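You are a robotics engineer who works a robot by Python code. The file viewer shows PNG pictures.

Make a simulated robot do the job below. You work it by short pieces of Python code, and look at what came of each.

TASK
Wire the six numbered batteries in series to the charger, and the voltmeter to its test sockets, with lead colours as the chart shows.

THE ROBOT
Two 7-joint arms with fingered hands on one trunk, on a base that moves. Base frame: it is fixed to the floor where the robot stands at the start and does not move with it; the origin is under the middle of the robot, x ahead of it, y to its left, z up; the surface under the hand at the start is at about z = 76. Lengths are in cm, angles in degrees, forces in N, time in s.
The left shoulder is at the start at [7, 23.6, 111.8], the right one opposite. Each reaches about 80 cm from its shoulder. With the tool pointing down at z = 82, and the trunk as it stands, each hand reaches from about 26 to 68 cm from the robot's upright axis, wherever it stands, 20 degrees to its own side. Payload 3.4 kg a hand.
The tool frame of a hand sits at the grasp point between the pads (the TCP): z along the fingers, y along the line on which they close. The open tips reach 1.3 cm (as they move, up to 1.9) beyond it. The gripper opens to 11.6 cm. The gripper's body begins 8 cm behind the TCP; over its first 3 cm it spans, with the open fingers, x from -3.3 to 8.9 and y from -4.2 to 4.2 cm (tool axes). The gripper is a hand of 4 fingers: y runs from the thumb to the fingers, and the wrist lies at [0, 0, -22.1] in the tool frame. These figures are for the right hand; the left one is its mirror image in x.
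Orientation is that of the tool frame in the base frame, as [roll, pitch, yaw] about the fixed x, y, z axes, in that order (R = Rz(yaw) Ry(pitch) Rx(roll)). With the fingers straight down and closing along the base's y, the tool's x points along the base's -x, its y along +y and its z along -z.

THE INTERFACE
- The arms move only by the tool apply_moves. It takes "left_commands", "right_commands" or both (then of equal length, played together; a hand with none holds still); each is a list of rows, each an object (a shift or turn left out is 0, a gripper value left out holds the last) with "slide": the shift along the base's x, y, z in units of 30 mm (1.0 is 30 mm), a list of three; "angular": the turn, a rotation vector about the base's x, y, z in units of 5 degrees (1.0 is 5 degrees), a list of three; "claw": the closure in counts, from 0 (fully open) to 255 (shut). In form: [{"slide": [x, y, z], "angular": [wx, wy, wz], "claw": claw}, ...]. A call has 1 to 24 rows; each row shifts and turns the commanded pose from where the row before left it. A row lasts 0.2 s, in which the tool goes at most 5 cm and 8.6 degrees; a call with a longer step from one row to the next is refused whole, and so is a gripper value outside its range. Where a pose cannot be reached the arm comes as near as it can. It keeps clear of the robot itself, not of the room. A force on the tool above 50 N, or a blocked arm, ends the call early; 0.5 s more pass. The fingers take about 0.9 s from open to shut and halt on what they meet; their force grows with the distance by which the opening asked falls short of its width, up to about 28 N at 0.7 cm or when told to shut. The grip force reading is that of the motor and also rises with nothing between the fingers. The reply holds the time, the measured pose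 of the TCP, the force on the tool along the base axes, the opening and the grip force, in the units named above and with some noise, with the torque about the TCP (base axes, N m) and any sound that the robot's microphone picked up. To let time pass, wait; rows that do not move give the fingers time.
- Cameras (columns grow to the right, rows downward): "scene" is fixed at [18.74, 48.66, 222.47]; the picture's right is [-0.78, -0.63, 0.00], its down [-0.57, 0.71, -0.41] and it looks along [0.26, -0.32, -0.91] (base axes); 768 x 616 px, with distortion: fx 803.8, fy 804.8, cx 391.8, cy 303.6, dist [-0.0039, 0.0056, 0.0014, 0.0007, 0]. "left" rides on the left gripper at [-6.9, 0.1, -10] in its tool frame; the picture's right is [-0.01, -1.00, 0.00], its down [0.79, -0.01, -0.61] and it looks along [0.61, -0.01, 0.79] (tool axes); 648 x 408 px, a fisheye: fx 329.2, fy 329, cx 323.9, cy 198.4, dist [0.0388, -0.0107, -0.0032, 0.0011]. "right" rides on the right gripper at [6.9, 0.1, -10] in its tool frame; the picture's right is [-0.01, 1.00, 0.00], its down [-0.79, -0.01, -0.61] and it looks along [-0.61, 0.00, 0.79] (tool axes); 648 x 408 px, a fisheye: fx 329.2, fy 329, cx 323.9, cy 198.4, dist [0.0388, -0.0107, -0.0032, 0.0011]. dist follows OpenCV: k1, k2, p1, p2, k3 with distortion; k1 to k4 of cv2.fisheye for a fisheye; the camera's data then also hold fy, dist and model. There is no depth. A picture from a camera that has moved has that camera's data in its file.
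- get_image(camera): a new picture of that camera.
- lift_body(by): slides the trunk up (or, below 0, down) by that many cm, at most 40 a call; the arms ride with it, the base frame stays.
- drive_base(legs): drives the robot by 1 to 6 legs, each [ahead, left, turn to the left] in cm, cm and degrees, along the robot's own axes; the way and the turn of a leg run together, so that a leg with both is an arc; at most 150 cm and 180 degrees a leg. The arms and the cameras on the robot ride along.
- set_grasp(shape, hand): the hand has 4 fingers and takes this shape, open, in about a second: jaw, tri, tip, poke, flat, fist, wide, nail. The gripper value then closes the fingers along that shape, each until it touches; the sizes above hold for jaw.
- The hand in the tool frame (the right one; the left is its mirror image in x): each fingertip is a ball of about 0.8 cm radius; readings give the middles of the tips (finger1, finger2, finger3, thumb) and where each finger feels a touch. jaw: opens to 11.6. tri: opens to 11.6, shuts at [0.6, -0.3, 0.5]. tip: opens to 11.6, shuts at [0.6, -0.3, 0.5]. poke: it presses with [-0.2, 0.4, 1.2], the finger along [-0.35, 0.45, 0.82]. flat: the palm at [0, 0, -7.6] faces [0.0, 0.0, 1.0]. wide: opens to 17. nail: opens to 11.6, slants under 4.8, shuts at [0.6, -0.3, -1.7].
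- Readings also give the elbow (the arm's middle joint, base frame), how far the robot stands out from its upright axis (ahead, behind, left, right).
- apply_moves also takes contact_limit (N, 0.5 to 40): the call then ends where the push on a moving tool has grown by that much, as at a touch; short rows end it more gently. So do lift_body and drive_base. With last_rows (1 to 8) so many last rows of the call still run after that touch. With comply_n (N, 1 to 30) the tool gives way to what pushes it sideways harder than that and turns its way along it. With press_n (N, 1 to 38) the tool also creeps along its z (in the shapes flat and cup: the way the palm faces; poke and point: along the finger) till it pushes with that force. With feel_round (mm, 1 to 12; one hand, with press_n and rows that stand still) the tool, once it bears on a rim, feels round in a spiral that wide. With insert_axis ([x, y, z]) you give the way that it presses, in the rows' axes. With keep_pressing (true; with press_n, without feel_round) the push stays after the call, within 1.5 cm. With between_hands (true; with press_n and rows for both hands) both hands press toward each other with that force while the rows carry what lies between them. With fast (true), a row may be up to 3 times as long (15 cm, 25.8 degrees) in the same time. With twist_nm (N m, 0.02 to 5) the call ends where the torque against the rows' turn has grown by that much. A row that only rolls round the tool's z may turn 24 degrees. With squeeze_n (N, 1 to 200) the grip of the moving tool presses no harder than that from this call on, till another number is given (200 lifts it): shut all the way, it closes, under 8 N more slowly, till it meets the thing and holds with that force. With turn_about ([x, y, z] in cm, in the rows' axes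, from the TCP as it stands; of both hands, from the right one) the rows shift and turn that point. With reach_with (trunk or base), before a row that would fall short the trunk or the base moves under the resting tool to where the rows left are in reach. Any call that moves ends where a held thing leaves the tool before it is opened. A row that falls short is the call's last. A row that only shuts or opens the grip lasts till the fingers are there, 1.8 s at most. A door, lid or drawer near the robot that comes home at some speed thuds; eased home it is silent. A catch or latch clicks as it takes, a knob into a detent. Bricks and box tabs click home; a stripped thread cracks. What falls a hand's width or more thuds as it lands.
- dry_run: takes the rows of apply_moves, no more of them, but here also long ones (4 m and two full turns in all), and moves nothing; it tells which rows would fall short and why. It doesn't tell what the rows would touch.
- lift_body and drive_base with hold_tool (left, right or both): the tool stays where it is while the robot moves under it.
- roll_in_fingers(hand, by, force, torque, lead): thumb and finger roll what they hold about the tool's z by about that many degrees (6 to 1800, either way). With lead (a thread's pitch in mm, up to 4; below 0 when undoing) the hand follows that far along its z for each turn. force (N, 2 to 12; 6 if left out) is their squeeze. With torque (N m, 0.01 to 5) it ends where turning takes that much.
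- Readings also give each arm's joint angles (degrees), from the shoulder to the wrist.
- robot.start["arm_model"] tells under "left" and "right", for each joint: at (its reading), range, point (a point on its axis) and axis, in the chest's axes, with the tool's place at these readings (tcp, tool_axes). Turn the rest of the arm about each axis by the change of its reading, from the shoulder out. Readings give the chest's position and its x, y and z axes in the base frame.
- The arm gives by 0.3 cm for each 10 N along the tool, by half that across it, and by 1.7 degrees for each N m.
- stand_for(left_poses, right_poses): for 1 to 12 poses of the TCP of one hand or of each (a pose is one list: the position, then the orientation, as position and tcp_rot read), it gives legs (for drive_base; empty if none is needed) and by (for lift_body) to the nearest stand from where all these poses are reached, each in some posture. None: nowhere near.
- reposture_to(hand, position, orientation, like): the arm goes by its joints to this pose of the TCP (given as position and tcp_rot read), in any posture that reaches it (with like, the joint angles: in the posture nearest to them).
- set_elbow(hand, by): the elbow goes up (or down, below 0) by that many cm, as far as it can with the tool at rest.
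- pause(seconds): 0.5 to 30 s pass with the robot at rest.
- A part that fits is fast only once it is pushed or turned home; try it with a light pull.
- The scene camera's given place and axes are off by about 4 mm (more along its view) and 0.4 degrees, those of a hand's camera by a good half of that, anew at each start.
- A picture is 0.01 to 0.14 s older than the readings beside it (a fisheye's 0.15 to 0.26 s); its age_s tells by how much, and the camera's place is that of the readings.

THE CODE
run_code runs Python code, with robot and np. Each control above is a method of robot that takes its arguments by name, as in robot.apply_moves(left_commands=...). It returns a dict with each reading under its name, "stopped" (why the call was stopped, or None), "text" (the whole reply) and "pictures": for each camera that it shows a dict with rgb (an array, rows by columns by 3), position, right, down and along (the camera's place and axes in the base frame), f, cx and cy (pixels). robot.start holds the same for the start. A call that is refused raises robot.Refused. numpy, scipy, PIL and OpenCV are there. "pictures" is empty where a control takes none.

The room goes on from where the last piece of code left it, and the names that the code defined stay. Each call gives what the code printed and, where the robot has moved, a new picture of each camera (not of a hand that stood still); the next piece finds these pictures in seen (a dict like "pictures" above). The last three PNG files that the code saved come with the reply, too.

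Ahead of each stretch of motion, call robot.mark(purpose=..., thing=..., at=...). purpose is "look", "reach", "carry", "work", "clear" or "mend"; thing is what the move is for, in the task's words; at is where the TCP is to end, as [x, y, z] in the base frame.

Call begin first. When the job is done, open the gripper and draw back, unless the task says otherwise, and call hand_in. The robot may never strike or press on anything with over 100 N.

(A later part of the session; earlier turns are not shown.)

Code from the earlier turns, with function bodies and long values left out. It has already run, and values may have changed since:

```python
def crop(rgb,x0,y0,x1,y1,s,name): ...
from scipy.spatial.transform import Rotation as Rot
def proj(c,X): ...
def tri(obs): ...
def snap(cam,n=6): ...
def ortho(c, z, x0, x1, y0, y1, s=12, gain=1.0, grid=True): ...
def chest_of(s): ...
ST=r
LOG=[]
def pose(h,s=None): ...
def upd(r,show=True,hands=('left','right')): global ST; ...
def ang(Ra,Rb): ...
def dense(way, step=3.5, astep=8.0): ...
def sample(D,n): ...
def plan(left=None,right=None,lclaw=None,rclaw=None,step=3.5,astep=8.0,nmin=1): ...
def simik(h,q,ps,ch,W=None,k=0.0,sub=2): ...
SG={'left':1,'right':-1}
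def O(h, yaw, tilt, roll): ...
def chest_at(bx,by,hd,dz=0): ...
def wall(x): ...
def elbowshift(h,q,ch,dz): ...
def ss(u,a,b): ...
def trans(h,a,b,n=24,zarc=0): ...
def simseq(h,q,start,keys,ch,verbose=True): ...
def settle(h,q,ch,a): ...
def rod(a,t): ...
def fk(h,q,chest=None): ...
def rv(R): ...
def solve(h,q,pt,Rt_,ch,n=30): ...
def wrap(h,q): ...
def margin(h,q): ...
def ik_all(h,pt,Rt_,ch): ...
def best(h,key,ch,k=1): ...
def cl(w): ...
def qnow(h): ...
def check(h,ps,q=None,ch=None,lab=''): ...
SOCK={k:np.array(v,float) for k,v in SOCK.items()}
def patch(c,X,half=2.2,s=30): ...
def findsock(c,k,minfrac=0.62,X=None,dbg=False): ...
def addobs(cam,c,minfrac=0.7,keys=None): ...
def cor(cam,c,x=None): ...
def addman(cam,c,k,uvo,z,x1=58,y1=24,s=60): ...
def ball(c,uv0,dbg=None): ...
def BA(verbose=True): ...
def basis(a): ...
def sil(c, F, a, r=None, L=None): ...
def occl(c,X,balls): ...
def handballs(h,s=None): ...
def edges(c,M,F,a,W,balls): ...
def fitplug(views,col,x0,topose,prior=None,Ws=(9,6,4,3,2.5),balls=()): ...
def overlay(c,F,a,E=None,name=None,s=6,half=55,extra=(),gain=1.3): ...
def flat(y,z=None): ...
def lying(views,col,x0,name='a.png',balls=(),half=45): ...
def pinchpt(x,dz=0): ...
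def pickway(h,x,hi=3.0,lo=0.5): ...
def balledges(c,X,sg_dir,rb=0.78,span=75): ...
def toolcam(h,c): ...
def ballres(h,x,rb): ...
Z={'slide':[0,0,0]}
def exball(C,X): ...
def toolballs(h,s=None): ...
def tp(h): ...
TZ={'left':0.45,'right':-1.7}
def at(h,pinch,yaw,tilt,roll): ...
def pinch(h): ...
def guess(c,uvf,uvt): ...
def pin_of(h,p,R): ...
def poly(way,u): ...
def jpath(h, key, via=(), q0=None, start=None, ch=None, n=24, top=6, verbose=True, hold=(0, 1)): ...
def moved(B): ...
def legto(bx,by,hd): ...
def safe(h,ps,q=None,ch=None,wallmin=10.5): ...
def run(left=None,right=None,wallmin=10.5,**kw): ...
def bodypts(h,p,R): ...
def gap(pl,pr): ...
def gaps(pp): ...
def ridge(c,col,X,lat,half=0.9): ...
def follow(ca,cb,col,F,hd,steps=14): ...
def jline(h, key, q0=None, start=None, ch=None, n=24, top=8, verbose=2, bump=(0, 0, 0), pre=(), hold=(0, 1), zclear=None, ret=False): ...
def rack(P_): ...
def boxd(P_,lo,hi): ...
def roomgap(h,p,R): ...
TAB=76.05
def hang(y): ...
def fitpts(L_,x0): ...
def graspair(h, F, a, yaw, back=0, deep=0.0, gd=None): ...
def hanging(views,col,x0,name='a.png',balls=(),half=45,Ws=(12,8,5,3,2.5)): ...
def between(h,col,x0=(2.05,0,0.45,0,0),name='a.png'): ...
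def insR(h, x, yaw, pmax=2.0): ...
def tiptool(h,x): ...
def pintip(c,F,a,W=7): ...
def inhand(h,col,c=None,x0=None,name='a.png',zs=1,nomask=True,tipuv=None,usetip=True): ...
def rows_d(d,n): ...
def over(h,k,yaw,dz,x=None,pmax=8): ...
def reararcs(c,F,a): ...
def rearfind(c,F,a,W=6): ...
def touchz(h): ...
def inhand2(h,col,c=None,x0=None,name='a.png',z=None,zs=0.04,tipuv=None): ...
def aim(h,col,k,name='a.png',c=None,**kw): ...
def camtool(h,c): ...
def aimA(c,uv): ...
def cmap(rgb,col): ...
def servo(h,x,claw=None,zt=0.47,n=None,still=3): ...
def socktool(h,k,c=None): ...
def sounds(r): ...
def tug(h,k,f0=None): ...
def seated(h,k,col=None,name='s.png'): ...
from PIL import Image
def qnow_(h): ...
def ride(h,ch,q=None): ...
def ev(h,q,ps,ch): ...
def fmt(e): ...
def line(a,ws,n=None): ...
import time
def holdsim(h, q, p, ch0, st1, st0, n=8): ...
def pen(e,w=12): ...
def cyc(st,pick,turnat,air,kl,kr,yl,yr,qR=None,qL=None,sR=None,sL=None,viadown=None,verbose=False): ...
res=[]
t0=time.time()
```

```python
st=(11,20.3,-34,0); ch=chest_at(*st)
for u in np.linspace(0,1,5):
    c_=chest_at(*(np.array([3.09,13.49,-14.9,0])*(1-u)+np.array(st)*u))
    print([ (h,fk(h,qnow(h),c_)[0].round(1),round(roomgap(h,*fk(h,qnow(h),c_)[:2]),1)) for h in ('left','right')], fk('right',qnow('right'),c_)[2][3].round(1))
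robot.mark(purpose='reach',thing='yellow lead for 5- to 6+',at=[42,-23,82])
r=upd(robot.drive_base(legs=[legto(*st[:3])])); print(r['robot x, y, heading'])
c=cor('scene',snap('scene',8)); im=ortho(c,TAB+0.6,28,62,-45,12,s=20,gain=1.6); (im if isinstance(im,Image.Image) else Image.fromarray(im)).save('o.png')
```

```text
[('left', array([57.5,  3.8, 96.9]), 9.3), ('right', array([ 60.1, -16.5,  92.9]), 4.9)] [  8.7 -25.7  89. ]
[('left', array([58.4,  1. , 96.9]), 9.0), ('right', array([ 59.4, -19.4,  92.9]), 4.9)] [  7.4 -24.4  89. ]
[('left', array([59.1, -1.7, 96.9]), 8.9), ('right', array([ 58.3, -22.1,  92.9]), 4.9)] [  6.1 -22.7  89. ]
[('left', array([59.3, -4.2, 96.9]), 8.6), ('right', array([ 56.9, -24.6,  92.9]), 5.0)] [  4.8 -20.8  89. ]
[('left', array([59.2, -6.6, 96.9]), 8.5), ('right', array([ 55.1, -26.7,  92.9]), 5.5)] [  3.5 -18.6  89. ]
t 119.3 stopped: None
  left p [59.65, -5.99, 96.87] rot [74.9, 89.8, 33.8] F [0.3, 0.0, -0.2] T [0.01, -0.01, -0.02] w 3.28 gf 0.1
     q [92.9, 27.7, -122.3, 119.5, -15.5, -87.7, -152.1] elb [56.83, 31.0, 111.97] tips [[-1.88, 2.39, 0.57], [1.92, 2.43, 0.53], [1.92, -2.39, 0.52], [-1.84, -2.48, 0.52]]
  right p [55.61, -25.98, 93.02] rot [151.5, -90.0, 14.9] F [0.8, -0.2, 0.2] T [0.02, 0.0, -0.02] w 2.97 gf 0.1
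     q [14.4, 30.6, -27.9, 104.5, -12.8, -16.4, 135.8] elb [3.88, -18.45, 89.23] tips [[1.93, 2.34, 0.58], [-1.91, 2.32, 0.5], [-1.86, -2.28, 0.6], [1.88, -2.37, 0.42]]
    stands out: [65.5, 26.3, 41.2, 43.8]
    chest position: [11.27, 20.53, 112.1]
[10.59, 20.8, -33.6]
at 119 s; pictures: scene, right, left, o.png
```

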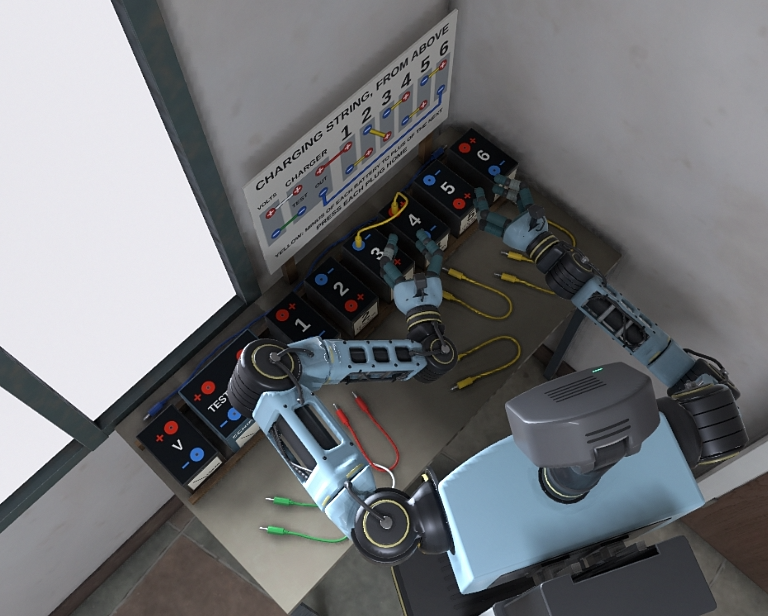

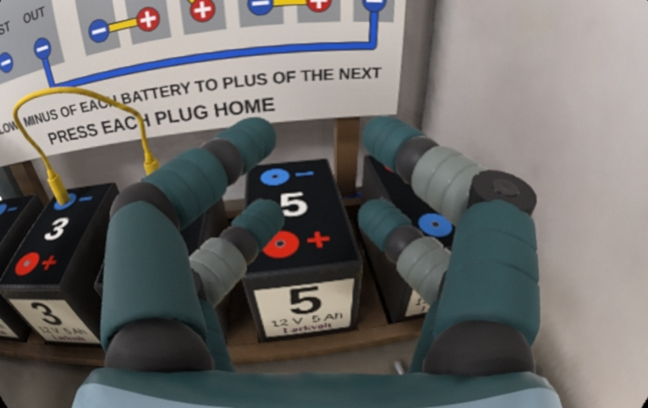

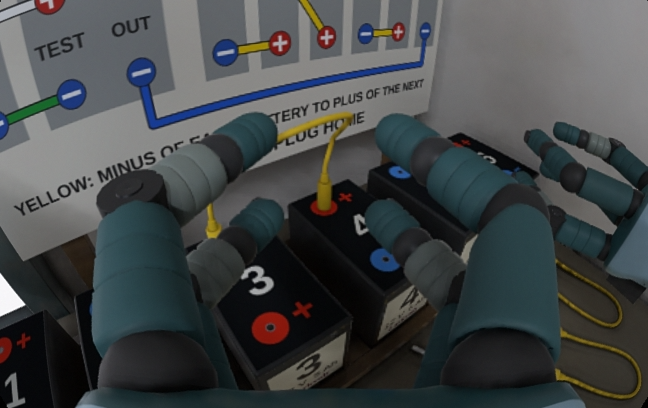

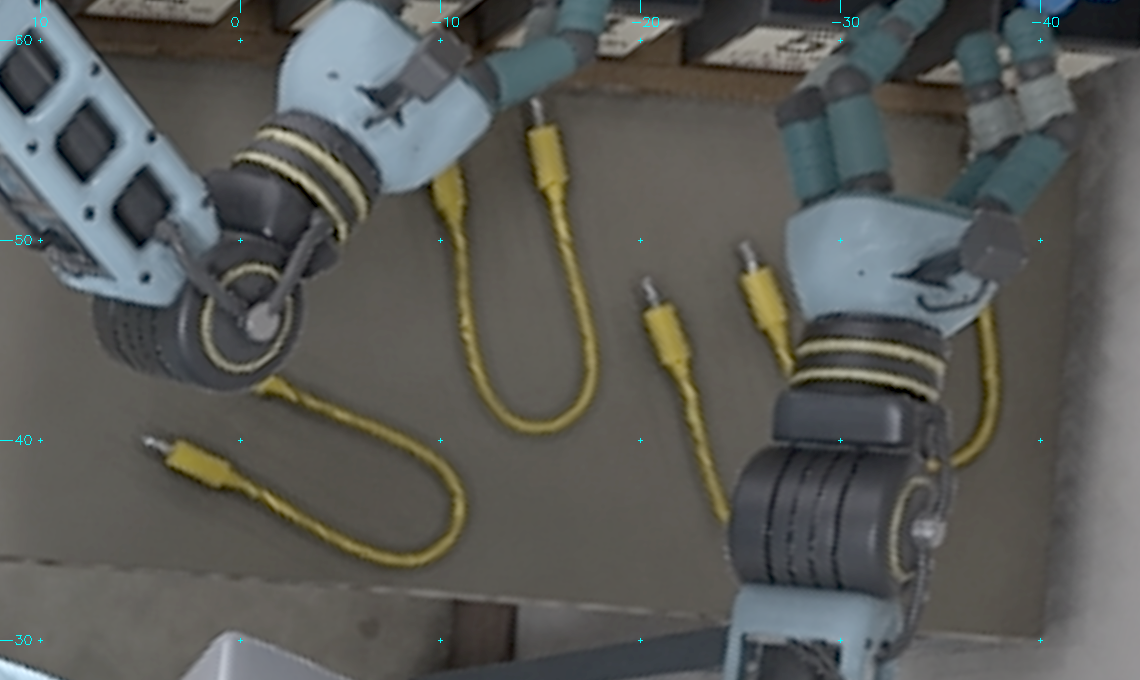

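```python
import warnings; warnings.filterwarnings('ignore')
xp=lying([c],'y',[46.7,-20.9,18],name='a.png',half=20)
PD=4.3
def pickpt(x,dz=0,d=None): F,a=flat(x); P_=F-a*(d or PD); P_[2]=TAB+0.8+dz; return P_
def pathcost(h,q0,ps,ch,other=None,wl=12.5,room=2.5,skip=(0,0)):
    e=ev(h,q0,ps,ch); P_=np.array([pin_of(h,*x) for x in ps]); ln=np.linalg.norm(np.diff(P_,axis=0),axis=1).sum(); turn=sum(ang(a[1],b[1]) for a,b in zip(ps[:-1],ps[1:]))
    sub=ps[skip[0]:len(ps)-skip[1]]; rg=min(roomgap(h,*x) for x in sub)
    g=min((gap(other,x) if h=='right' else gap(x,other)) for x in ps) if other is not None else 99
    e.update(ln=ln,turn=turn,room=rg,gap=g)
    return pen(e,wl)+max(0,15-e['mge'])*3+0.5*ln+0.3*turn+0.05*e['tot']+max(0,room-rg)*20+max(0,3.5-g)*20,e
def fmt2(e): return fmt(e)+' len %.0f turn %.0f room %.1f gap %.1f'%(e['ln'],e['turn'],e['room'],e['gap'])
def optturn(h,key,vias,holds=((0,1),),q0=None,start=None,ch=None,other=None,show=2,skip=(0,0),after=None,**kw):
    ch=ch or chest_of(ST); q0=qnow(h) if q0 is None else q0; start=start or pose(h); res=[]
    for v in vias:
        for hd in holds:
            ps,q=jpath(h,key,via=v,q0=q0,start=start,ch=ch,verbose=0,top=5,hold=hd,n=20)
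            c_,e=pathcost(h,q0,[start]+ps,ch,other,skip=skip,**kw)
            if after: c_+=after(e['q'],ps[-1])
            res.append((c_,ps,e,v,hd))
    res.sort(key=lambda x:x[0])
    for r_ in res[:show]: print('%.0f'%r_[0],r_[3],r_[4],fmt2(r_[2]))
    return res[0][1],res[0][2]['q']
P=pickpt(xp,4.5); print(P)
vias=[[]]+[[(x,y,z)] for x in (46,52) for y in (-26,-20) for z in (90,97)]
ps,q1=optturn('right',(*P,xp[2],0,0),vias,holds=((0,1),(0,0.85)),other=pose('left'),show=4)
```

```text
plug face [ 46.59 -20.85  76.65] heading 20.1 n [38] rms 0.18
[ 42.55 -22.33  81.35]
152 [(52, -20, 90)] (0, 0.85) q [  64   45  -71   97 -108   92   85] elb [ 11. -28. 103.] zmin 90 wall 13.1 margin 20 err 0.0 dq 14 len 20 turn 209 room -0.3 gap 9.8
156 [(52, -20, 97)] (0, 0.85) q [  65   45  -72   97 -107   92   85] elb [ 11. -28. 104.] zmin 90 wall 13.0 margin 19 err 0.0 dq 12 len 26 turn 209 room -0.4 gap 9.2
158 [(46, -20, 90)] (0, 1) q [  60   43  -65   97 -111   95   84] elb [ 10. -28. 102.] zmin 90 wall 13.1 margin 20 err 0.0 dq 12 len 21 turn 209 room -0.7 gap 10.1
159 [(52, -20, 90)] (0, 1) q [  62   44  -68   97 -110   94   84] elb [ 11. -28. 103.] zmin 90 wall 13.1 margin 21 err 0.0 dq 11 len 20 turn 209 room -0.7 gap 9.6
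at 119 s; pictures: a.png
```

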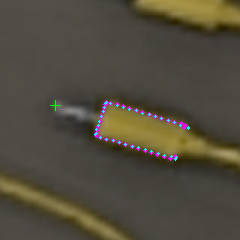

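```python
for p_,R_ in ps[::2]: print(pin_of('right',p_,R_).round(1),'wrist',(p_-22.1*R_[:,2]).round(1),'cam',(p_+R_@[6.9,0,-10]).round(1),'room %.1f'%roomgap('right',p_,R_))
```

```text
[ 55.5 -25.2  91. ] wrist [ 33.  -22.7  91. ] cam [ 44.6 -22.8  98.8] room 5.4
[ 54.4 -23.6  90.7] wrist [ 32.1 -27.1  88.4] cam [ 42.1 -21.6  96.4] room 5.6
[ 53.3 -21.9  90.3] wrist [ 32.9 -31.6  88. ] cam [ 40.1 -21.3  94.1] room 5.7
[ 52.  -20.8  89.7] wrist [ 34.7 -35.3  90. ] cam [ 38.7 -22.2  92.2] room 2.0
[ 50.7 -20.4  88.8] wrist [ 36.8 -37.6  93.7] cam [ 37.7 -24.   91. ] room -0.0
[ 49.2 -20.7  87.5] wrist [ 38.8 -37.6  98.3] cam [ 37.1 -26.   90.8] room 0.1
[ 47.7 -21.1  86.1] wrist [ 40.3 -34.6 102.7] cam [ 36.7 -27.   91.5] room 3.3
[ 46.3 -21.4  84.7] wrist [ 41.6 -29.1 105.5] cam [ 36.5 -26.6  92.8] room 6.6
[ 44.8 -21.8  83.4] wrist [ 43.  -22.4 105.9] cam [ 36.5 -24.8  93.8] room 6.4
[ 43.3 -22.1  82. ] wrist [ 41.5 -22.8 104.6] cam [ 35.  -25.2  92.5] room 5.0
at 119 s; pictures: none, as the robot has not moved
```

```python
def keyof(h,P,yaw,tilt,roll): return np.r_[P,yaw,tilt,roll].astype(float)
def mkpath(h,start,k0,k1,x,n=18,lift=0,drop=0):
    # k0,k1: (pinch xyz, yaw, tilt, roll); x: bumps of place (3+3) and of turn (3+3)
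    k0=np.array(k0,float);k1=np.array(k1,float); dR=rv(start[1]@O(h,*k0[3:]).T); P0=pin_of(h,*start); ps=[start]
    for u in np.linspace(0,1,n+1)[1:]:
        s1=np.sin(np.pi*u); s2=np.sin(2*np.pi*u); k=k0+(k1-k0)*u
        R=Rot.from_rotvec(np.radians(x[6:9]*s1+x[9:12]*s2)*10).as_matrix()@Rot.from_rotvec(dR*(1-u)).as_matrix()@O(h,*k[3:])
        P=P0+(k1[:3]-P0)*u+(x[:3]*s1+x[3:6]*s2*0.5)*3
        ps.append((P-R@np.array([1.9*SG[h],0,TZ[h]]),R))
    return ps
def es(f,x0,sig=1.0,it=22,lam=24,seed=0):
    rng=np.random.default_rng(seed); m=np.array(x0,float); s=np.ones(len(m))*sig; bestx=(f(m),m.copy())
    for i in range(it):
        X=m+s*rng.standard_normal((lam,len(m))); F=np.array([f(x) for x in X]); o=np.argsort(F)[:lam//4]
        if F[o[0]]<bestx[0]: bestx=(F[o[0]],X[o[0]].copy())
        w=np.log(len(o)+0.5)-np.log(np.arange(len(o))+1); w/=w.sum()
        s=0.7*s+0.3*np.sqrt(w@(X[o]-m)**2); m=w@X[o]
    return bestx
def optpath(h,k0,k1,q0=None,start=None,ch=None,other=None,pre=(),post=(),extra=None,x0=None,it=22,wl=12.5,room=3,seed=0,sig=1.0):
    ch=ch or chest_of(ST); q0=qnow(h) if q0 is None else q0; start=start or pose(h)
    head=line(start,pre) if pre else [start]
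    def full(x):
        mid=mkpath(h,head[-1],k0,k1,x); tail=line(mid[-1],post)[1:] if post else []
        return head[:-1]+mid,tail
    def f(x,ret=False):
        a,t=full(x); c_,e=pathcost(h,q0,a+t,ch,None,wl=wl,room=room,skip=(len(head),len(t)+1))
        if other is not None:
            e['gap']=min((gap(other,p_) if h=='right' else gap(p_,other)) for p_ in a); c_+=max(0,4-e['gap'])*20
        c_+=max(0,e['dq']-16)*1.5
        if extra: c_+=extra(a,e)
        return (c_,e) if ret else c_
    c_,x=es(f,np.zeros(12) if x0 is None else x0,sig=sig,it=it,seed=seed); c_,e=f(x,True); print(h,'%.0f'%c_,fmt2(e),x.round(1))
    a,t=full(x); return a[1:],x,e
t0=time.time()
P=pickpt(xp,4.5)
ps,xd,e=optpath('right',(0,0,0,-14,90,180),(*P,xp[2],0,0),other=pose('left'),post=[at('right',pickpt(xp,0),xp[2],0,0)])
print(time.time()-t0)
for p_,R_ in ps[1::2]: print(pin_of('right',p_,R_).round(1),'wrist',(p_-22.1*R_[:,2]).round(1),'cam',(p_+R_@[6.9,0,-10]).round(1),'room %.1f'%roomgap('right',p_,R_))
```

```text
right 114 q [ 66  44 -81  93  73 -83 -95] elb [ 11. -28. 104.] zmin 91 wall 12.6 margin 22 err 0.0 dq 16 len 22 turn 243 room 5.1 gap 5.4 [-0.6  0.6  0.  -1.6  0.3 -1.1 -1.4  1.3 -0.9 -0.4 -0.1 -0.8]
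37.12485098838806
[ 52.5 -24.8  89. ] wrist [ 32.3 -16.7  95.2] cam [ 45.7 -17.9  98.7] room 5.8
[ 49.6 -23.6  87.4] wrist [ 32.  -13.5  97.3] cam [ 45.9 -13.8  96. ] room 6.9
[ 48.1 -22.8  86.5] wrist [ 33.1 -12.4  99.9] cam [ 45.5 -11.5  93.6] room 7.7
[ 47.6 -22.4  86.2] wrist [ 35.  -13.6 102.9] cam [ 44.  -10.9  92.6] room 7.6
[ 47.7 -22.3  86.3] wrist [ 37.5 -16.3 105.6] cam [ 41.7 -12.   93. ] room 7.6
[ 47.7 -22.3  86. ] wrist [ 39.8 -19.3 107.1] cam [ 39.3 -14.8  93.9] room 7.8
[ 46.8 -22.3  85.1] wrist [ 41.3 -21.5 107.1] cam [ 37.2 -18.6  94.1] room 7.4
[ 45.  -22.4  83.5] wrist [ 41.4 -22.7 105.8] cam [ 35.5 -22.2  93.3] room 6.2
[ 42.5 -22.3  81.4] wrist [ 40.8 -23.  103.9] cam [ 34.3 -25.4  91.8] room 4.3
at 119 s; pictures: none, as the robot has not moved
```

```python
def go(left=None,right=None,lclaw=None,rclaw=None,step=3.5,astep=8.0,nmin=1,dry=False,show=True,still=0,**kw):
    out,pp,n=plan(left,right,lclaw,rclaw,step,astep,nmin)
    for h in out: out[h]=out[h]+[Z]*still
    n+=still
    k=int(np.ceil(n/24)); idx=np.linspace(0,n,k+1).round().astype(int)
    for a,b in zip(idx[:-1],idx[1:]):
        r=robot.apply_moves(**{h:v[a:b] for h,v in out.items()},**kw); upd(r,show and (b==n or r['stopped']),tuple(pp))
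        if r['stopped']: break
        E=r['right_elbow']
        if b<n:
            print('  midway elbow',E,'q',r['right_joint angles'])
            if E[1]-wall(E[0])<9.5: raise RuntimeError('elbow near wall')
    return r
robot.mark(purpose='reach',thing='yellow lead for 5- to 6+',at=ps[-1][0].round(1).tolist())
r=run(right=ps,rclaw=cl(2.4),astep=8.4,still=2)
cr=cor('right',snap('right',5))
xq=lying([cr],'y',xp,name='a.png',balls=handballs('right'),half=60); print(xq-xp)
```

```text
right q [ 69  46 -77  97  75 -89 -94] elb [ 11. -29. 105.] elb zmin 90 wall(elb,wrist) 12.7 20.7 wrist zmin 93 margin 22 err 0.0 dq 10
  midway elbow [8.64, -27.71, 101.04] q [55.4, 46.2, -64.5, 115.5, 42.9, -79.0, 23.5]
t 126.2 stopped: None
  right p [40.79, -23.13, 81.66] rot [180.0, 0.1, -159.6] F [-0.8, -0.1, 0.2] T [-0.02, 0.01, -0.01] w 2.38 gf 0.0
     q [67.1, 45.3, -74.8, 96.8, 73.8, -90.3, -94.5] elb [10.27, -28.45, 104.79] tips [[1.9, 2.01, 0.54], [-1.86, 1.96, 0.51], [-1.98, -2.05, 0.53], [1.88, -1.95, 0.58]]
    left_mean force: [0.17, -0.17, 0.12]
    right_mean force: [-0.2, -0.2, -0.74]
    right joints allow a turn about the tool's z of: [280.0, -70.0]
    stands out: [57.2, 26.3, 41.2, 48.3]
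    chest position: [11.1, 20.46, 112.1]
plug face [ 46.3  -20.91  76.65] heading 22.0 n [38] rms 0.38
[-0.28 -0.06  1.85]
at 126 s; pictures: scene, right, a.png
```

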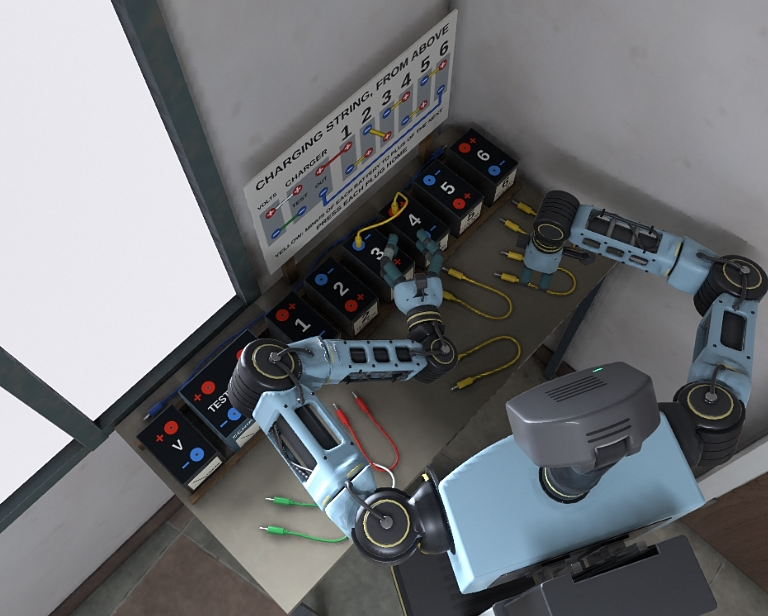

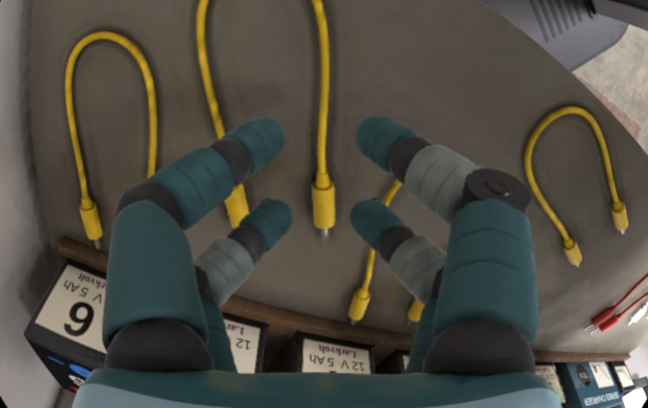

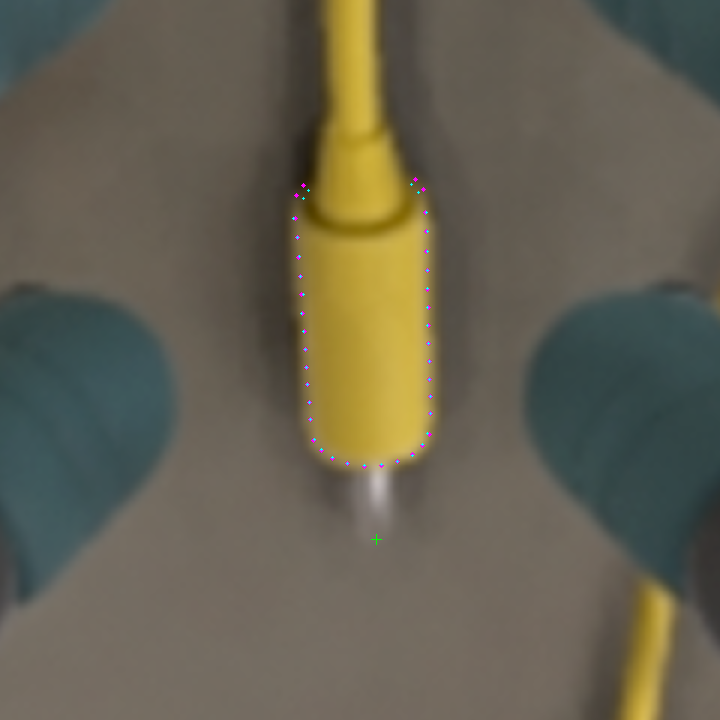

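```python
def pick(h,x,d=None,yaw=None):
    yaw=x[2] if yaw is None else yaw
    r=go(**{h:[at(h,pickpt(x,0.2,d),yaw,0,0)]},step=1.6,show=False)
    r=upd(robot.apply_moves(**{h+'_commands':[Z]*3},press_n=3),False); print('on table z',r[h+'_position'],r[h+'_ft_force'])
    r=upd(robot.apply_moves(**{h+'_commands':[{'claw':255}]+[Z]*3},press_n=3,squeeze_n=15),True,(h,))
    return r
robot.mark(purpose='reach',thing='yellow lead for 5- to 6+',at=at('right',pickpt(xq,0.1),xq[2],0,0)[0].round(1).tolist())
r=pick('right',xq,yaw=21)
x_=between('right','y',(4.3,0,0.75,0,0))
```

```text
on table z [40.5, -23.1, 77.42] [-0.3, -1.0, 4.3]
t 129.8 stopped: None
  right p [40.62, -23.15, 77.63] rot [-179.9, 0.1, -159.4] F [0.3, -0.3, 4.0] T [0.03, -0.03, -0.01] w 0.0 gf 14.1
     q [63.3, 44.5, -76.5, 94.1, 70.7, -85.5, -96.1] elb [10.43, -27.88, 102.91] tips [[1.86, 0.63, 0.61], [-1.86, 0.71, 0.64], [-1.88, -0.68, 0.57], [1.85, -0.43, 0.53]]
    left_mean force: [0.16, -0.15, -0.19]
    right_mean force: [0.41, -0.51, 5.39]
    right_touch: [-, -, [-1.83, -0.62, 1.4], -]
    right joints allow a turn about the tool's z of: [290.0, -70.0]
    stands out: [57.1, 26.3, 41.2, 47.9]
    chest position: [11.17, 20.53, 112.12]
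right between fingers: d 4.33 y 0.12 z 0.58 yaw 5.0 pitch 1.4 n 34 rms 0.18
at 130 s; pictures: scene, right, a.png
```

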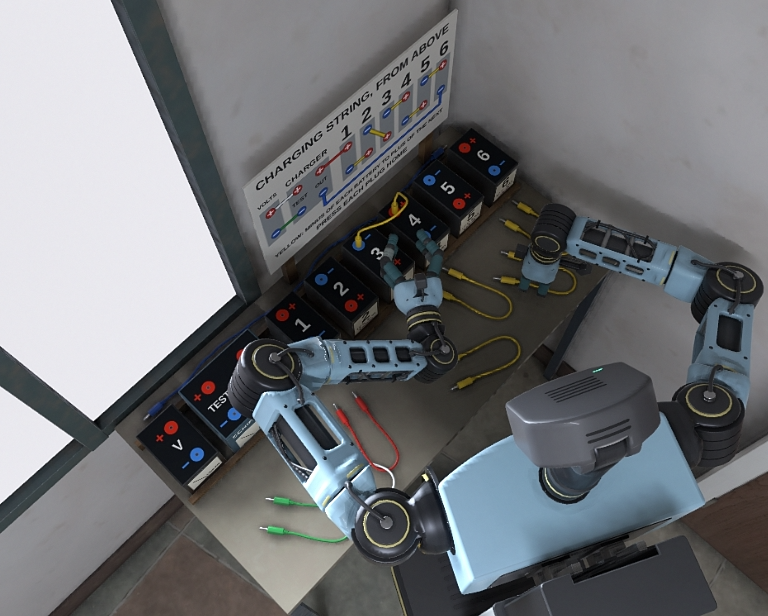

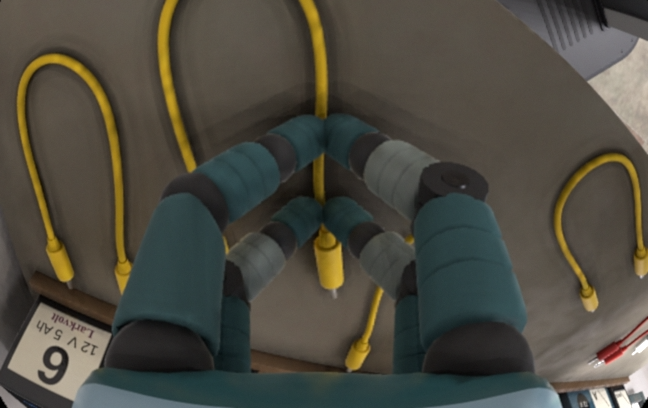

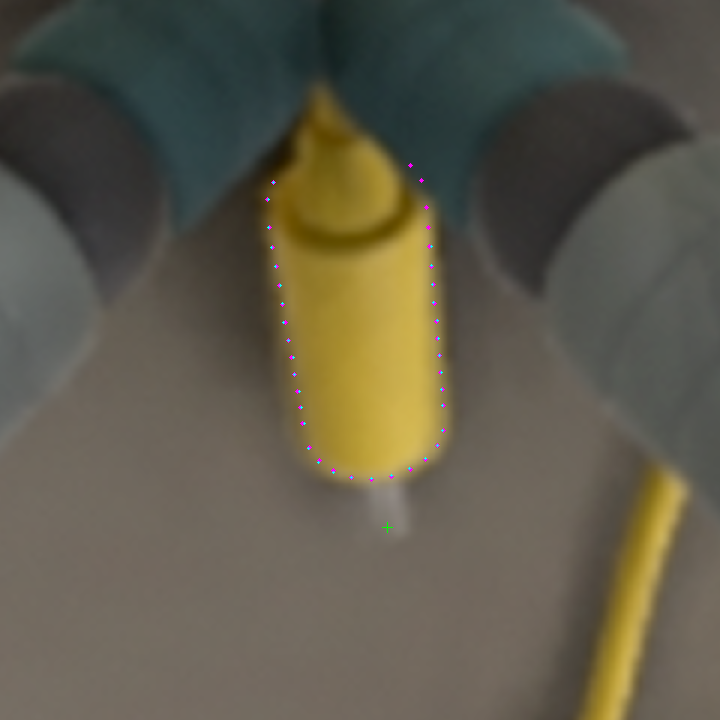

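```python
last={}
for L_ in LOG:
    for h in ('left','right'):
        if L_.get(h+'_gripper_force',0)>3:
            t=np.array(L_[h+'_fingertips']); fr=t[:,0]*SG[h]>0
            a=np.ptp(t[fr,1]); b=np.ptp(t[~fr,1]); key=(round(a,1),round(b,1),L_[h+'_shape'])
            if last.get(h)!=key: print(L_['time'],h,L_[h+'_shape'],'front %.2f rear %.2f'%(a,b),'z %.1f'%L_[h+'_position'][2],'gf',L_[h+'_gripper_force'],'w',L_[h+'_width'],L_.get(h+'_touch'))
            last[h]=key
c=snap('right',8); crop(c['rgb'],260,60,390,310,5,'a.png')
```

```text
17.0 right nail front 1.87 rear 1.21 z 75.6 gf 5.1 w 0.0 [None, [-1.86, 0.54, -1.42], [-1.88, -0.44, -1.43], None]
21.6 right nail front 2.27 rear 1.10 z 75.3 gf 5.2 w 0.01 [None, [-1.95, 0.59, -1.61], [-1.93, -0.6, -1.62], None]
22.9 right nail front 2.23 rear 1.24 z 78.1 gf 4.9 w 0.01 [None, [-1.8, 0.57, -1.53], [-1.9, -0.62, -1.51], None]
28.6 right nail front 2.29 rear 1.24 z 81.1 gf 4.8 w 0.01 [None, [-1.87, 0.59, -1.54], [-1.82, -0.63, -1.5], None]
33.4 left tip front 2.03 rear 1.06 z 77.7 gf 5.1 w 0.0 [None, [1.95, 0.48, 0.69], [1.9, -0.62, 0.6], None]
35.0 left tip front 1.00 rear 1.21 z 80.2 gf 11.5 w 0.0 None
38.8 right nail front 2.29 rear 1.34 z 96.2 gf 5.0 w 0.01 [None, [-1.81, 0.51, -1.46], [-1.77, -0.59, -1.53], None]
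49.2 right nail front 1.01 rear 1.23 z 107.6 gf 27.7 w 0.01 None
65.8 left tip front 1.94 rear 1.16 z 97.1 gf 14.9 w 0.01 [None, [1.84, 0.69, 0.36], [1.93, -0.56, 0.28], None]
70.8 left tip front 1.94 rear 1.08 z 90.1 gf 15.0 w 0.01 [None, [1.84, 0.73, 0.15], [1.86, -0.39, 0.14], None]
74.1 left tip front 0.98 rear 1.08 z 89.1 gf 11.2 w 0.01 None
81.4 left tip front 1.70 rear 1.11 z 99.9 gf 9.2 w 0.0 [None, [2.03, 0.29, 0.48], [1.93, -0.24, 0.52], None]
84.4 left tip front 1.70 rear 1.01 z 92.7 gf 14.4 w 0.0 [None, [2.07, 0.29, 0.5], [1.96, -0.28, 0.53], None]
93.7 left tip front 1.70 rear 1.09 z 90.8 gf 6.9 w 0.0 [None, [2.15, 0.17, 0.55], [2.2, -0.35, 0.52], None]
111.3 right tip front 1.86 rear 1.28 z 91.7 gf 8.0 w 0.01 [None, [-2.17, 0.31, 0.64], [-2.14, -0.21, 0.64], None]
113.7 right tip front 1.67 rear 1.01 z 90.4 gf 15.2 w 0.01 [None, [-1.89, 0.26, 0.48], [-1.97, -0.33, 0.63], None]
129.8 right tip front 1.39 rear 1.06 z 77.6 gf 14.1 w 0.0 [None, None, [-1.83, -0.62, 1.4], None]
at 130 s; pictures: a.png
```

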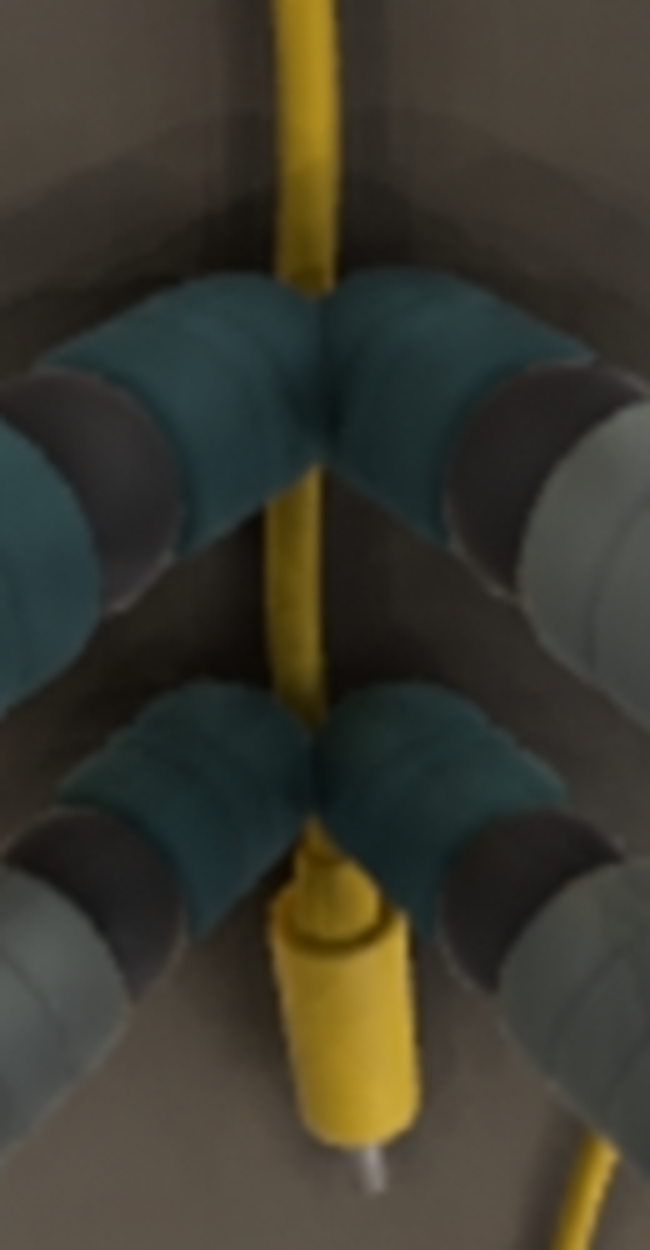

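```python
def dangle(h,p,R,L=27.1):
    e=-SG[h]*R[:,0]; X=p+R@np.array([-1.9*SG[h],0,0.45]); th=np.arccos(np.clip(-e[2],-1,1)); hz=np.r_[e[:2],0]+0.15*np.array([0,-SG[h],0]); hz/=np.linalg.norm(hz)
    return X+hz*7*np.sin(th/2)-[0,0,L-9.2*(1-np.cos(th/2))]
def danglecost(h):
    def f(a,e):
        D=np.array([dangle(h,*x) for x in a]); Q=rack(D); return 10*np.max(np.minimum(np.maximum(Q[:,0]-54,0),np.maximum(89-Q[:,2],0)))+5*max(0,max(ang(O(h,0,0,0)[:,2:3]*0+np.eye(3),np.eye(3)),0))
    return f
def danglecost(h):
    def f(a,e):
        D=np.array([dangle(h,*x) for x in a]); Q=rack(D); zlow=min(pin_of(h,*x)[2] for x in a[len(a)//4:])
        return 10*np.max(np.minimum(np.maximum(Q[:,0]-54,0),np.maximum(89-Q[:,2],0)))+5*max(0,86-zlow)
    return f
P0=pinch('right'); up=at('right',P0+[0,0,8],21,0,0)
t0=time.time()
ps,xu,e=optpath('right',(0,0,0,21,0,0),(57,-24,105,-8,90,180),other=pose('left'),pre=[up],post=[at('right',SOCK['6+']+[0,0,12],-7,90,180),at('right',SOCK['6+']+[0,0,3.5],-7,90,180)],extra=danglecost('right'),x0=np.r_[-0.6,0.3,0.5,0,0,0,-1.4,1.3,-0.9,0.4,0.1,0.8],sig=0.7,it=18)
print(time.time()-t0)
for p_,R_ in ps[1::2]: print(pin_of('right',p_,R_).round(1),'wrist',(p_-22.1*R_[:,2]).round(1),'cam',(p_+R_@[6.9,0,-10]).round(1),'dangle',dangle('right',p_,R_).round(1))
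robot.mark(purpose='carry',thing='yellow lead for 5- to 6+',at=ps[-1][0].round(1).tolist())
r=go(right=[up],step=1.6,still=1)
x_=between('right','y',(4.3,0,0.6,0,0))
```

```text
right 142 q [ 61  24 -74  42  42  19 116] elb [ 18. -23. 100.] zmin 94 wall 12.4 margin 20 err 0.0 dq 15 len 71 turn 221 room 8.9 gap 7.6 [-0.   1.5  2.7 -0.  -0.6 -3.3 -1.   1.6  2.1  0.1  0.1  0.9]
32.64927005767822
[ 42.4 -22.5  82.5] wrist [ 40.6 -23.2 105.1] cam [ 34.2 -25.6  93. ] dangle [ 34.  -24.9  58.1]
[ 43.2 -22.1  86. ] wrist [ 40.8 -22.8 108.5] cam [ 34.4 -24.6  96.2] dangle [ 34.7 -23.8  61.4]
[ 44.7 -21.3  88.3] wrist [ 41.1 -22.4 110.6] cam [ 35.2 -22.4  98. ] dangle [ 36.2 -21.1  63.3]
[ 46.3 -20.4  92.1] wrist [ 41.1 -22.1 114. ] cam [ 36.2 -19.4 101.3] dangle [ 38.3 -17.9  66.8]
[ 47.9 -19.5  97.3] wrist [ 40.4 -21.5 118.6] cam [ 38.1 -15.9 106.1] dangle [ 41.4 -14.2  72. ]
[ 49.6 -18.8 103.2] wrist [ 38.9 -20.5 123.1] cam [ 40.9 -12.6 111.7] dangle [ 45.8 -11.1  78.2]
[ 51.2 -18.7 108. ] wrist [ 37.  -19.2 125.6] cam [ 44.3 -11.1 117. ] dangle [50.9 -9.7 84.3]
[ 52.9 -19.3 110.5] wrist [ 35.3 -18.5 124.7] cam [ 46.9 -12.  120.3] dangle [ 55.4 -10.3  89.2]
[ 54.6 -20.8 110. ] wrist [ 34.3 -18.9 119.8] cam [ 47.7 -15.3 120.5] dangle [ 58.5 -12.6  91.6]
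[ 56.2 -22.8 107. ] wrist [ 34.2 -20.1 111.7] cam [ 47.2 -20.  116.8] dangle [ 59.4 -15.7  91.6]
t 131.7 stopped: None
  right p [40.62, -23.15, 85.42] rot [-179.9, -0.3, -158.8] F [0.2, -0.9, -0.8] T [0.03, 0.0, 0.01] w 0.0 gf 15.5
     q [69.7, 45.7, -71.8, 98.4, 76.3, -95.5, -94.9] elb [10.92, -28.83, 105.44] tips [[1.86, 0.63, 0.61], [-1.86, 0.71, 0.64], [-1.95, -0.6, 0.6], [1.85, -0.43, 0.53]]
    right joints allow a turn about the tool's z of: [270.0, -70.0]
    stands out: [57.2, 26.3, 41.2, 48.6]
    chest position: [11.22, 20.44, 112.15]
right between fingers: d 12.71 y -2.70 z -0.72 yaw 14.1 pitch 31.3 n 40 rms 1.10
at 132 s; pictures: scene, right, a.png
```

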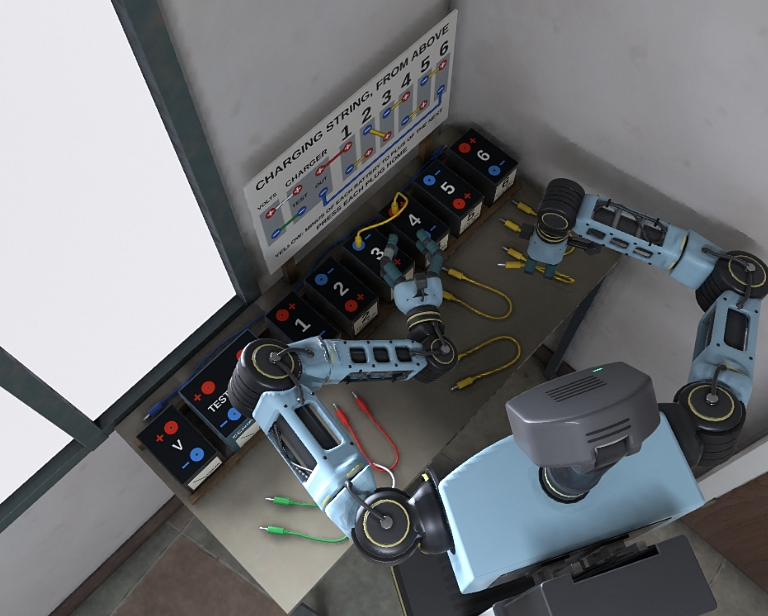

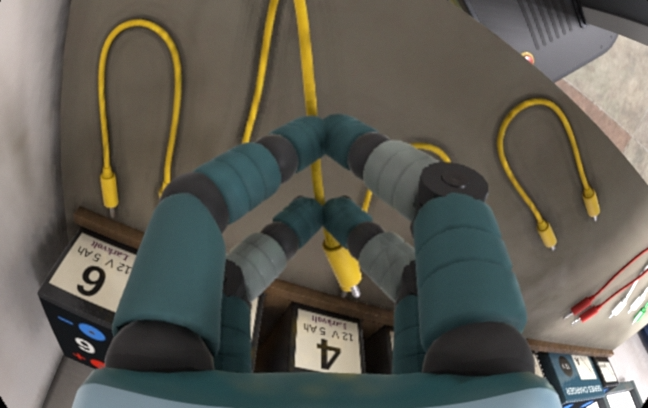

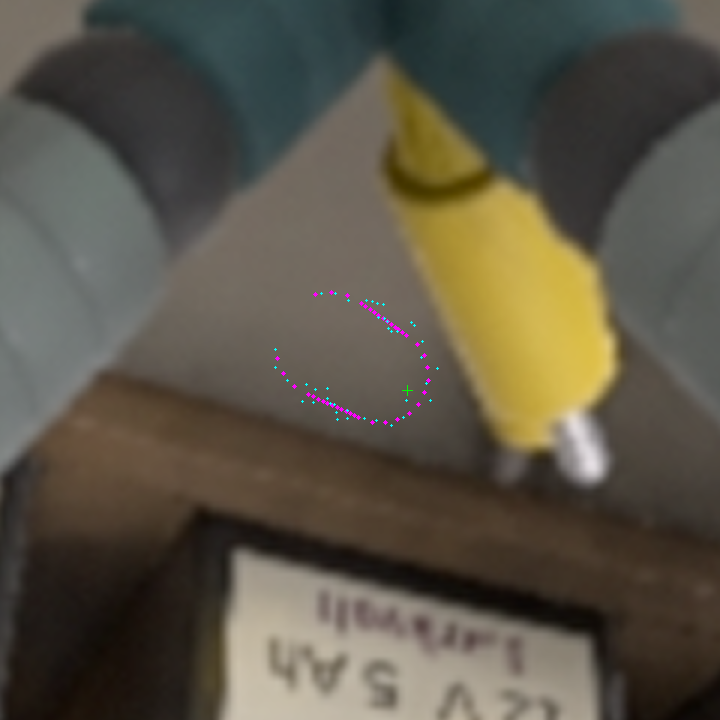

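```python
i0=int(np.argmin([np.linalg.norm(p_-up[0])+ang(R_,up[1]) for p_,R_ in ps]))
r=run(right=ps[i0+1:],astep=8.4,still=4)
print(dangle('right',*pose('right')))
cs=cor('scene',snap('scene',4)); cL=cor('left',snap('left',4)); cR=cor('right',snap('right',4))
u=proj(cs,pinch('right')); crop(cs['rgb'],int(u[0])-90,int(u[1])-60,int(u[0])+70,int(u[1])+80,6,'a.png')
```

```text
right q [ 31  35 -28 115  19 -34 117] elb [  7. -23.  94.] elb zmin 94 wall(elb,wrist) 12.5 20.6 wrist zmin 107 margin 19 err 0.0 dq 9
  midway elbow [12.36, -28.73, 108.94] q [76.5, 42.1, -48.5, 109.0, 73.6, -80.5, 38.7]
t 139.5 stopped: None
  right p [56.47, -23.99, 107.18] rot [34.1, -90.0, 137.8] F [-0.2, 1.1, 0.0] T [0.03, 0.01, 0.0] w 0.0 gf 14.9
     q [30.0, 34.9, -26.8, 115.7, 19.6, -34.5, 116.4] elb [7.62, -22.5, 93.37] tips [[1.86, 0.63, 0.61], [-1.79, 0.46, 0.5], [-1.85, -0.41, 0.63], [1.85, -0.43, 0.53]]
    left_mean force: [-0.03, 0.06, 0.04]
    right_mean force: [0.1, -0.38, -0.13]
    right joints allow a turn about the tool's z of: [110.0, -360.0]
    stands out: [64.5, 26.3, 41.2, 45.7]
    chest position: [11.21, 20.47, 112.17]
[ 56.92 -17.05  91.18]
at 140 s; pictures: scene, right, a.png
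```

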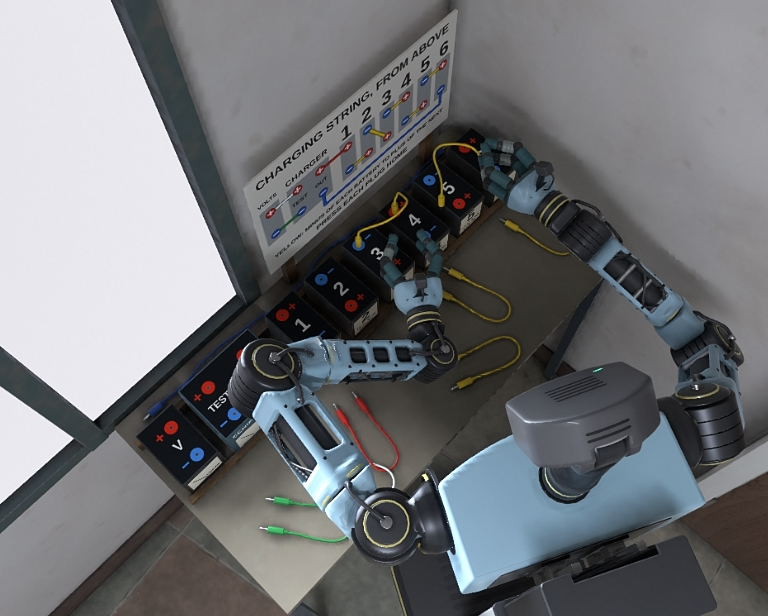

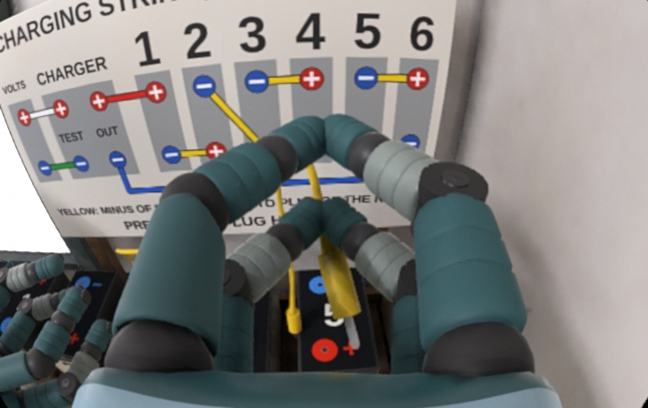

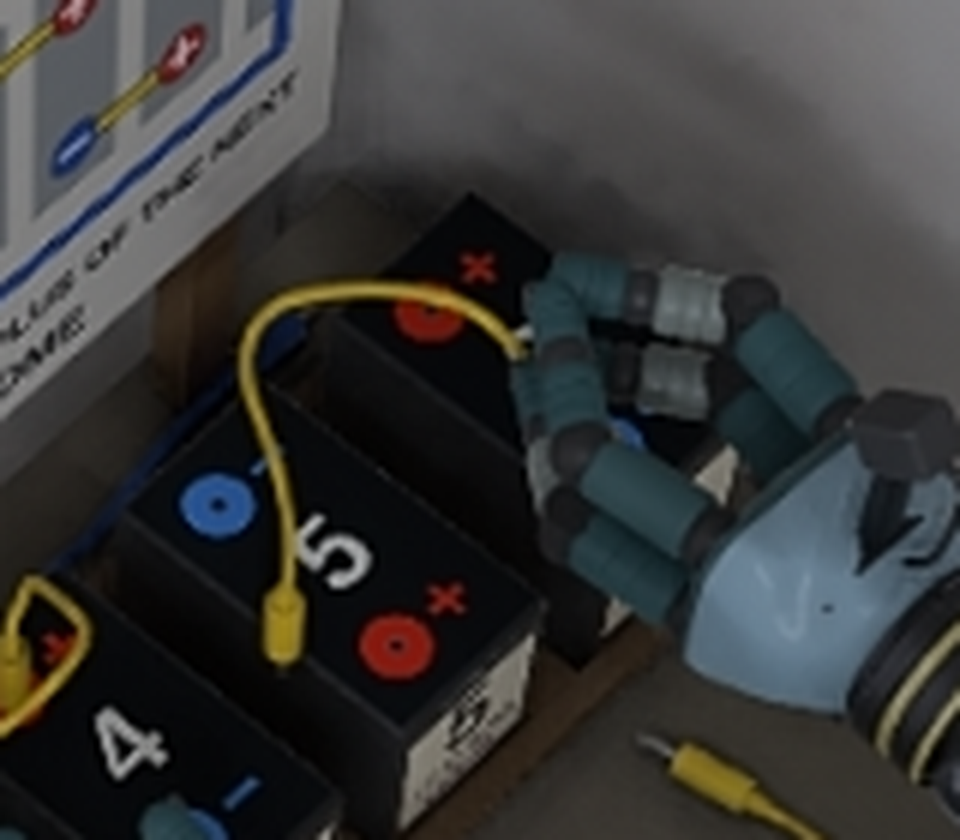

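```python
us=np.array([int(u[0])-90+283/6,int(u[1])-60+660/6])
X=tri([(cs,us),(cR,[294,333])]); print(X)
Image.fromarray(cL['rgb']).resize((1296,816),Image.LANCZOS).save('l.png')
X=np.array(X[0] if isinstance(X,tuple) else X)
xh=hanging([cs,cR],'y',[*X,0,0],name='a.png',balls=handballs('right'))
print(proj(cL,xh[:3]))
x_=between('right','y',(4.3,0.1,0.7,14,-25),name='b.png')
```

```text
(array([ 63.49, -21.92,  84.59]), [0.0752787266863427, 0.07527872668633429])
hanging face [ 63.68 -21.99  85.12] lean [-3.8  0.2] n [38, 38] rms 0.47
[424.08 206.43]
right between fingers: d 4.81 y -0.09 z 1.20 yaw 20.0 pitch -46.7 n 33 rms 0.26
at 142 s; pictures: l.png, a.png, b.png
```

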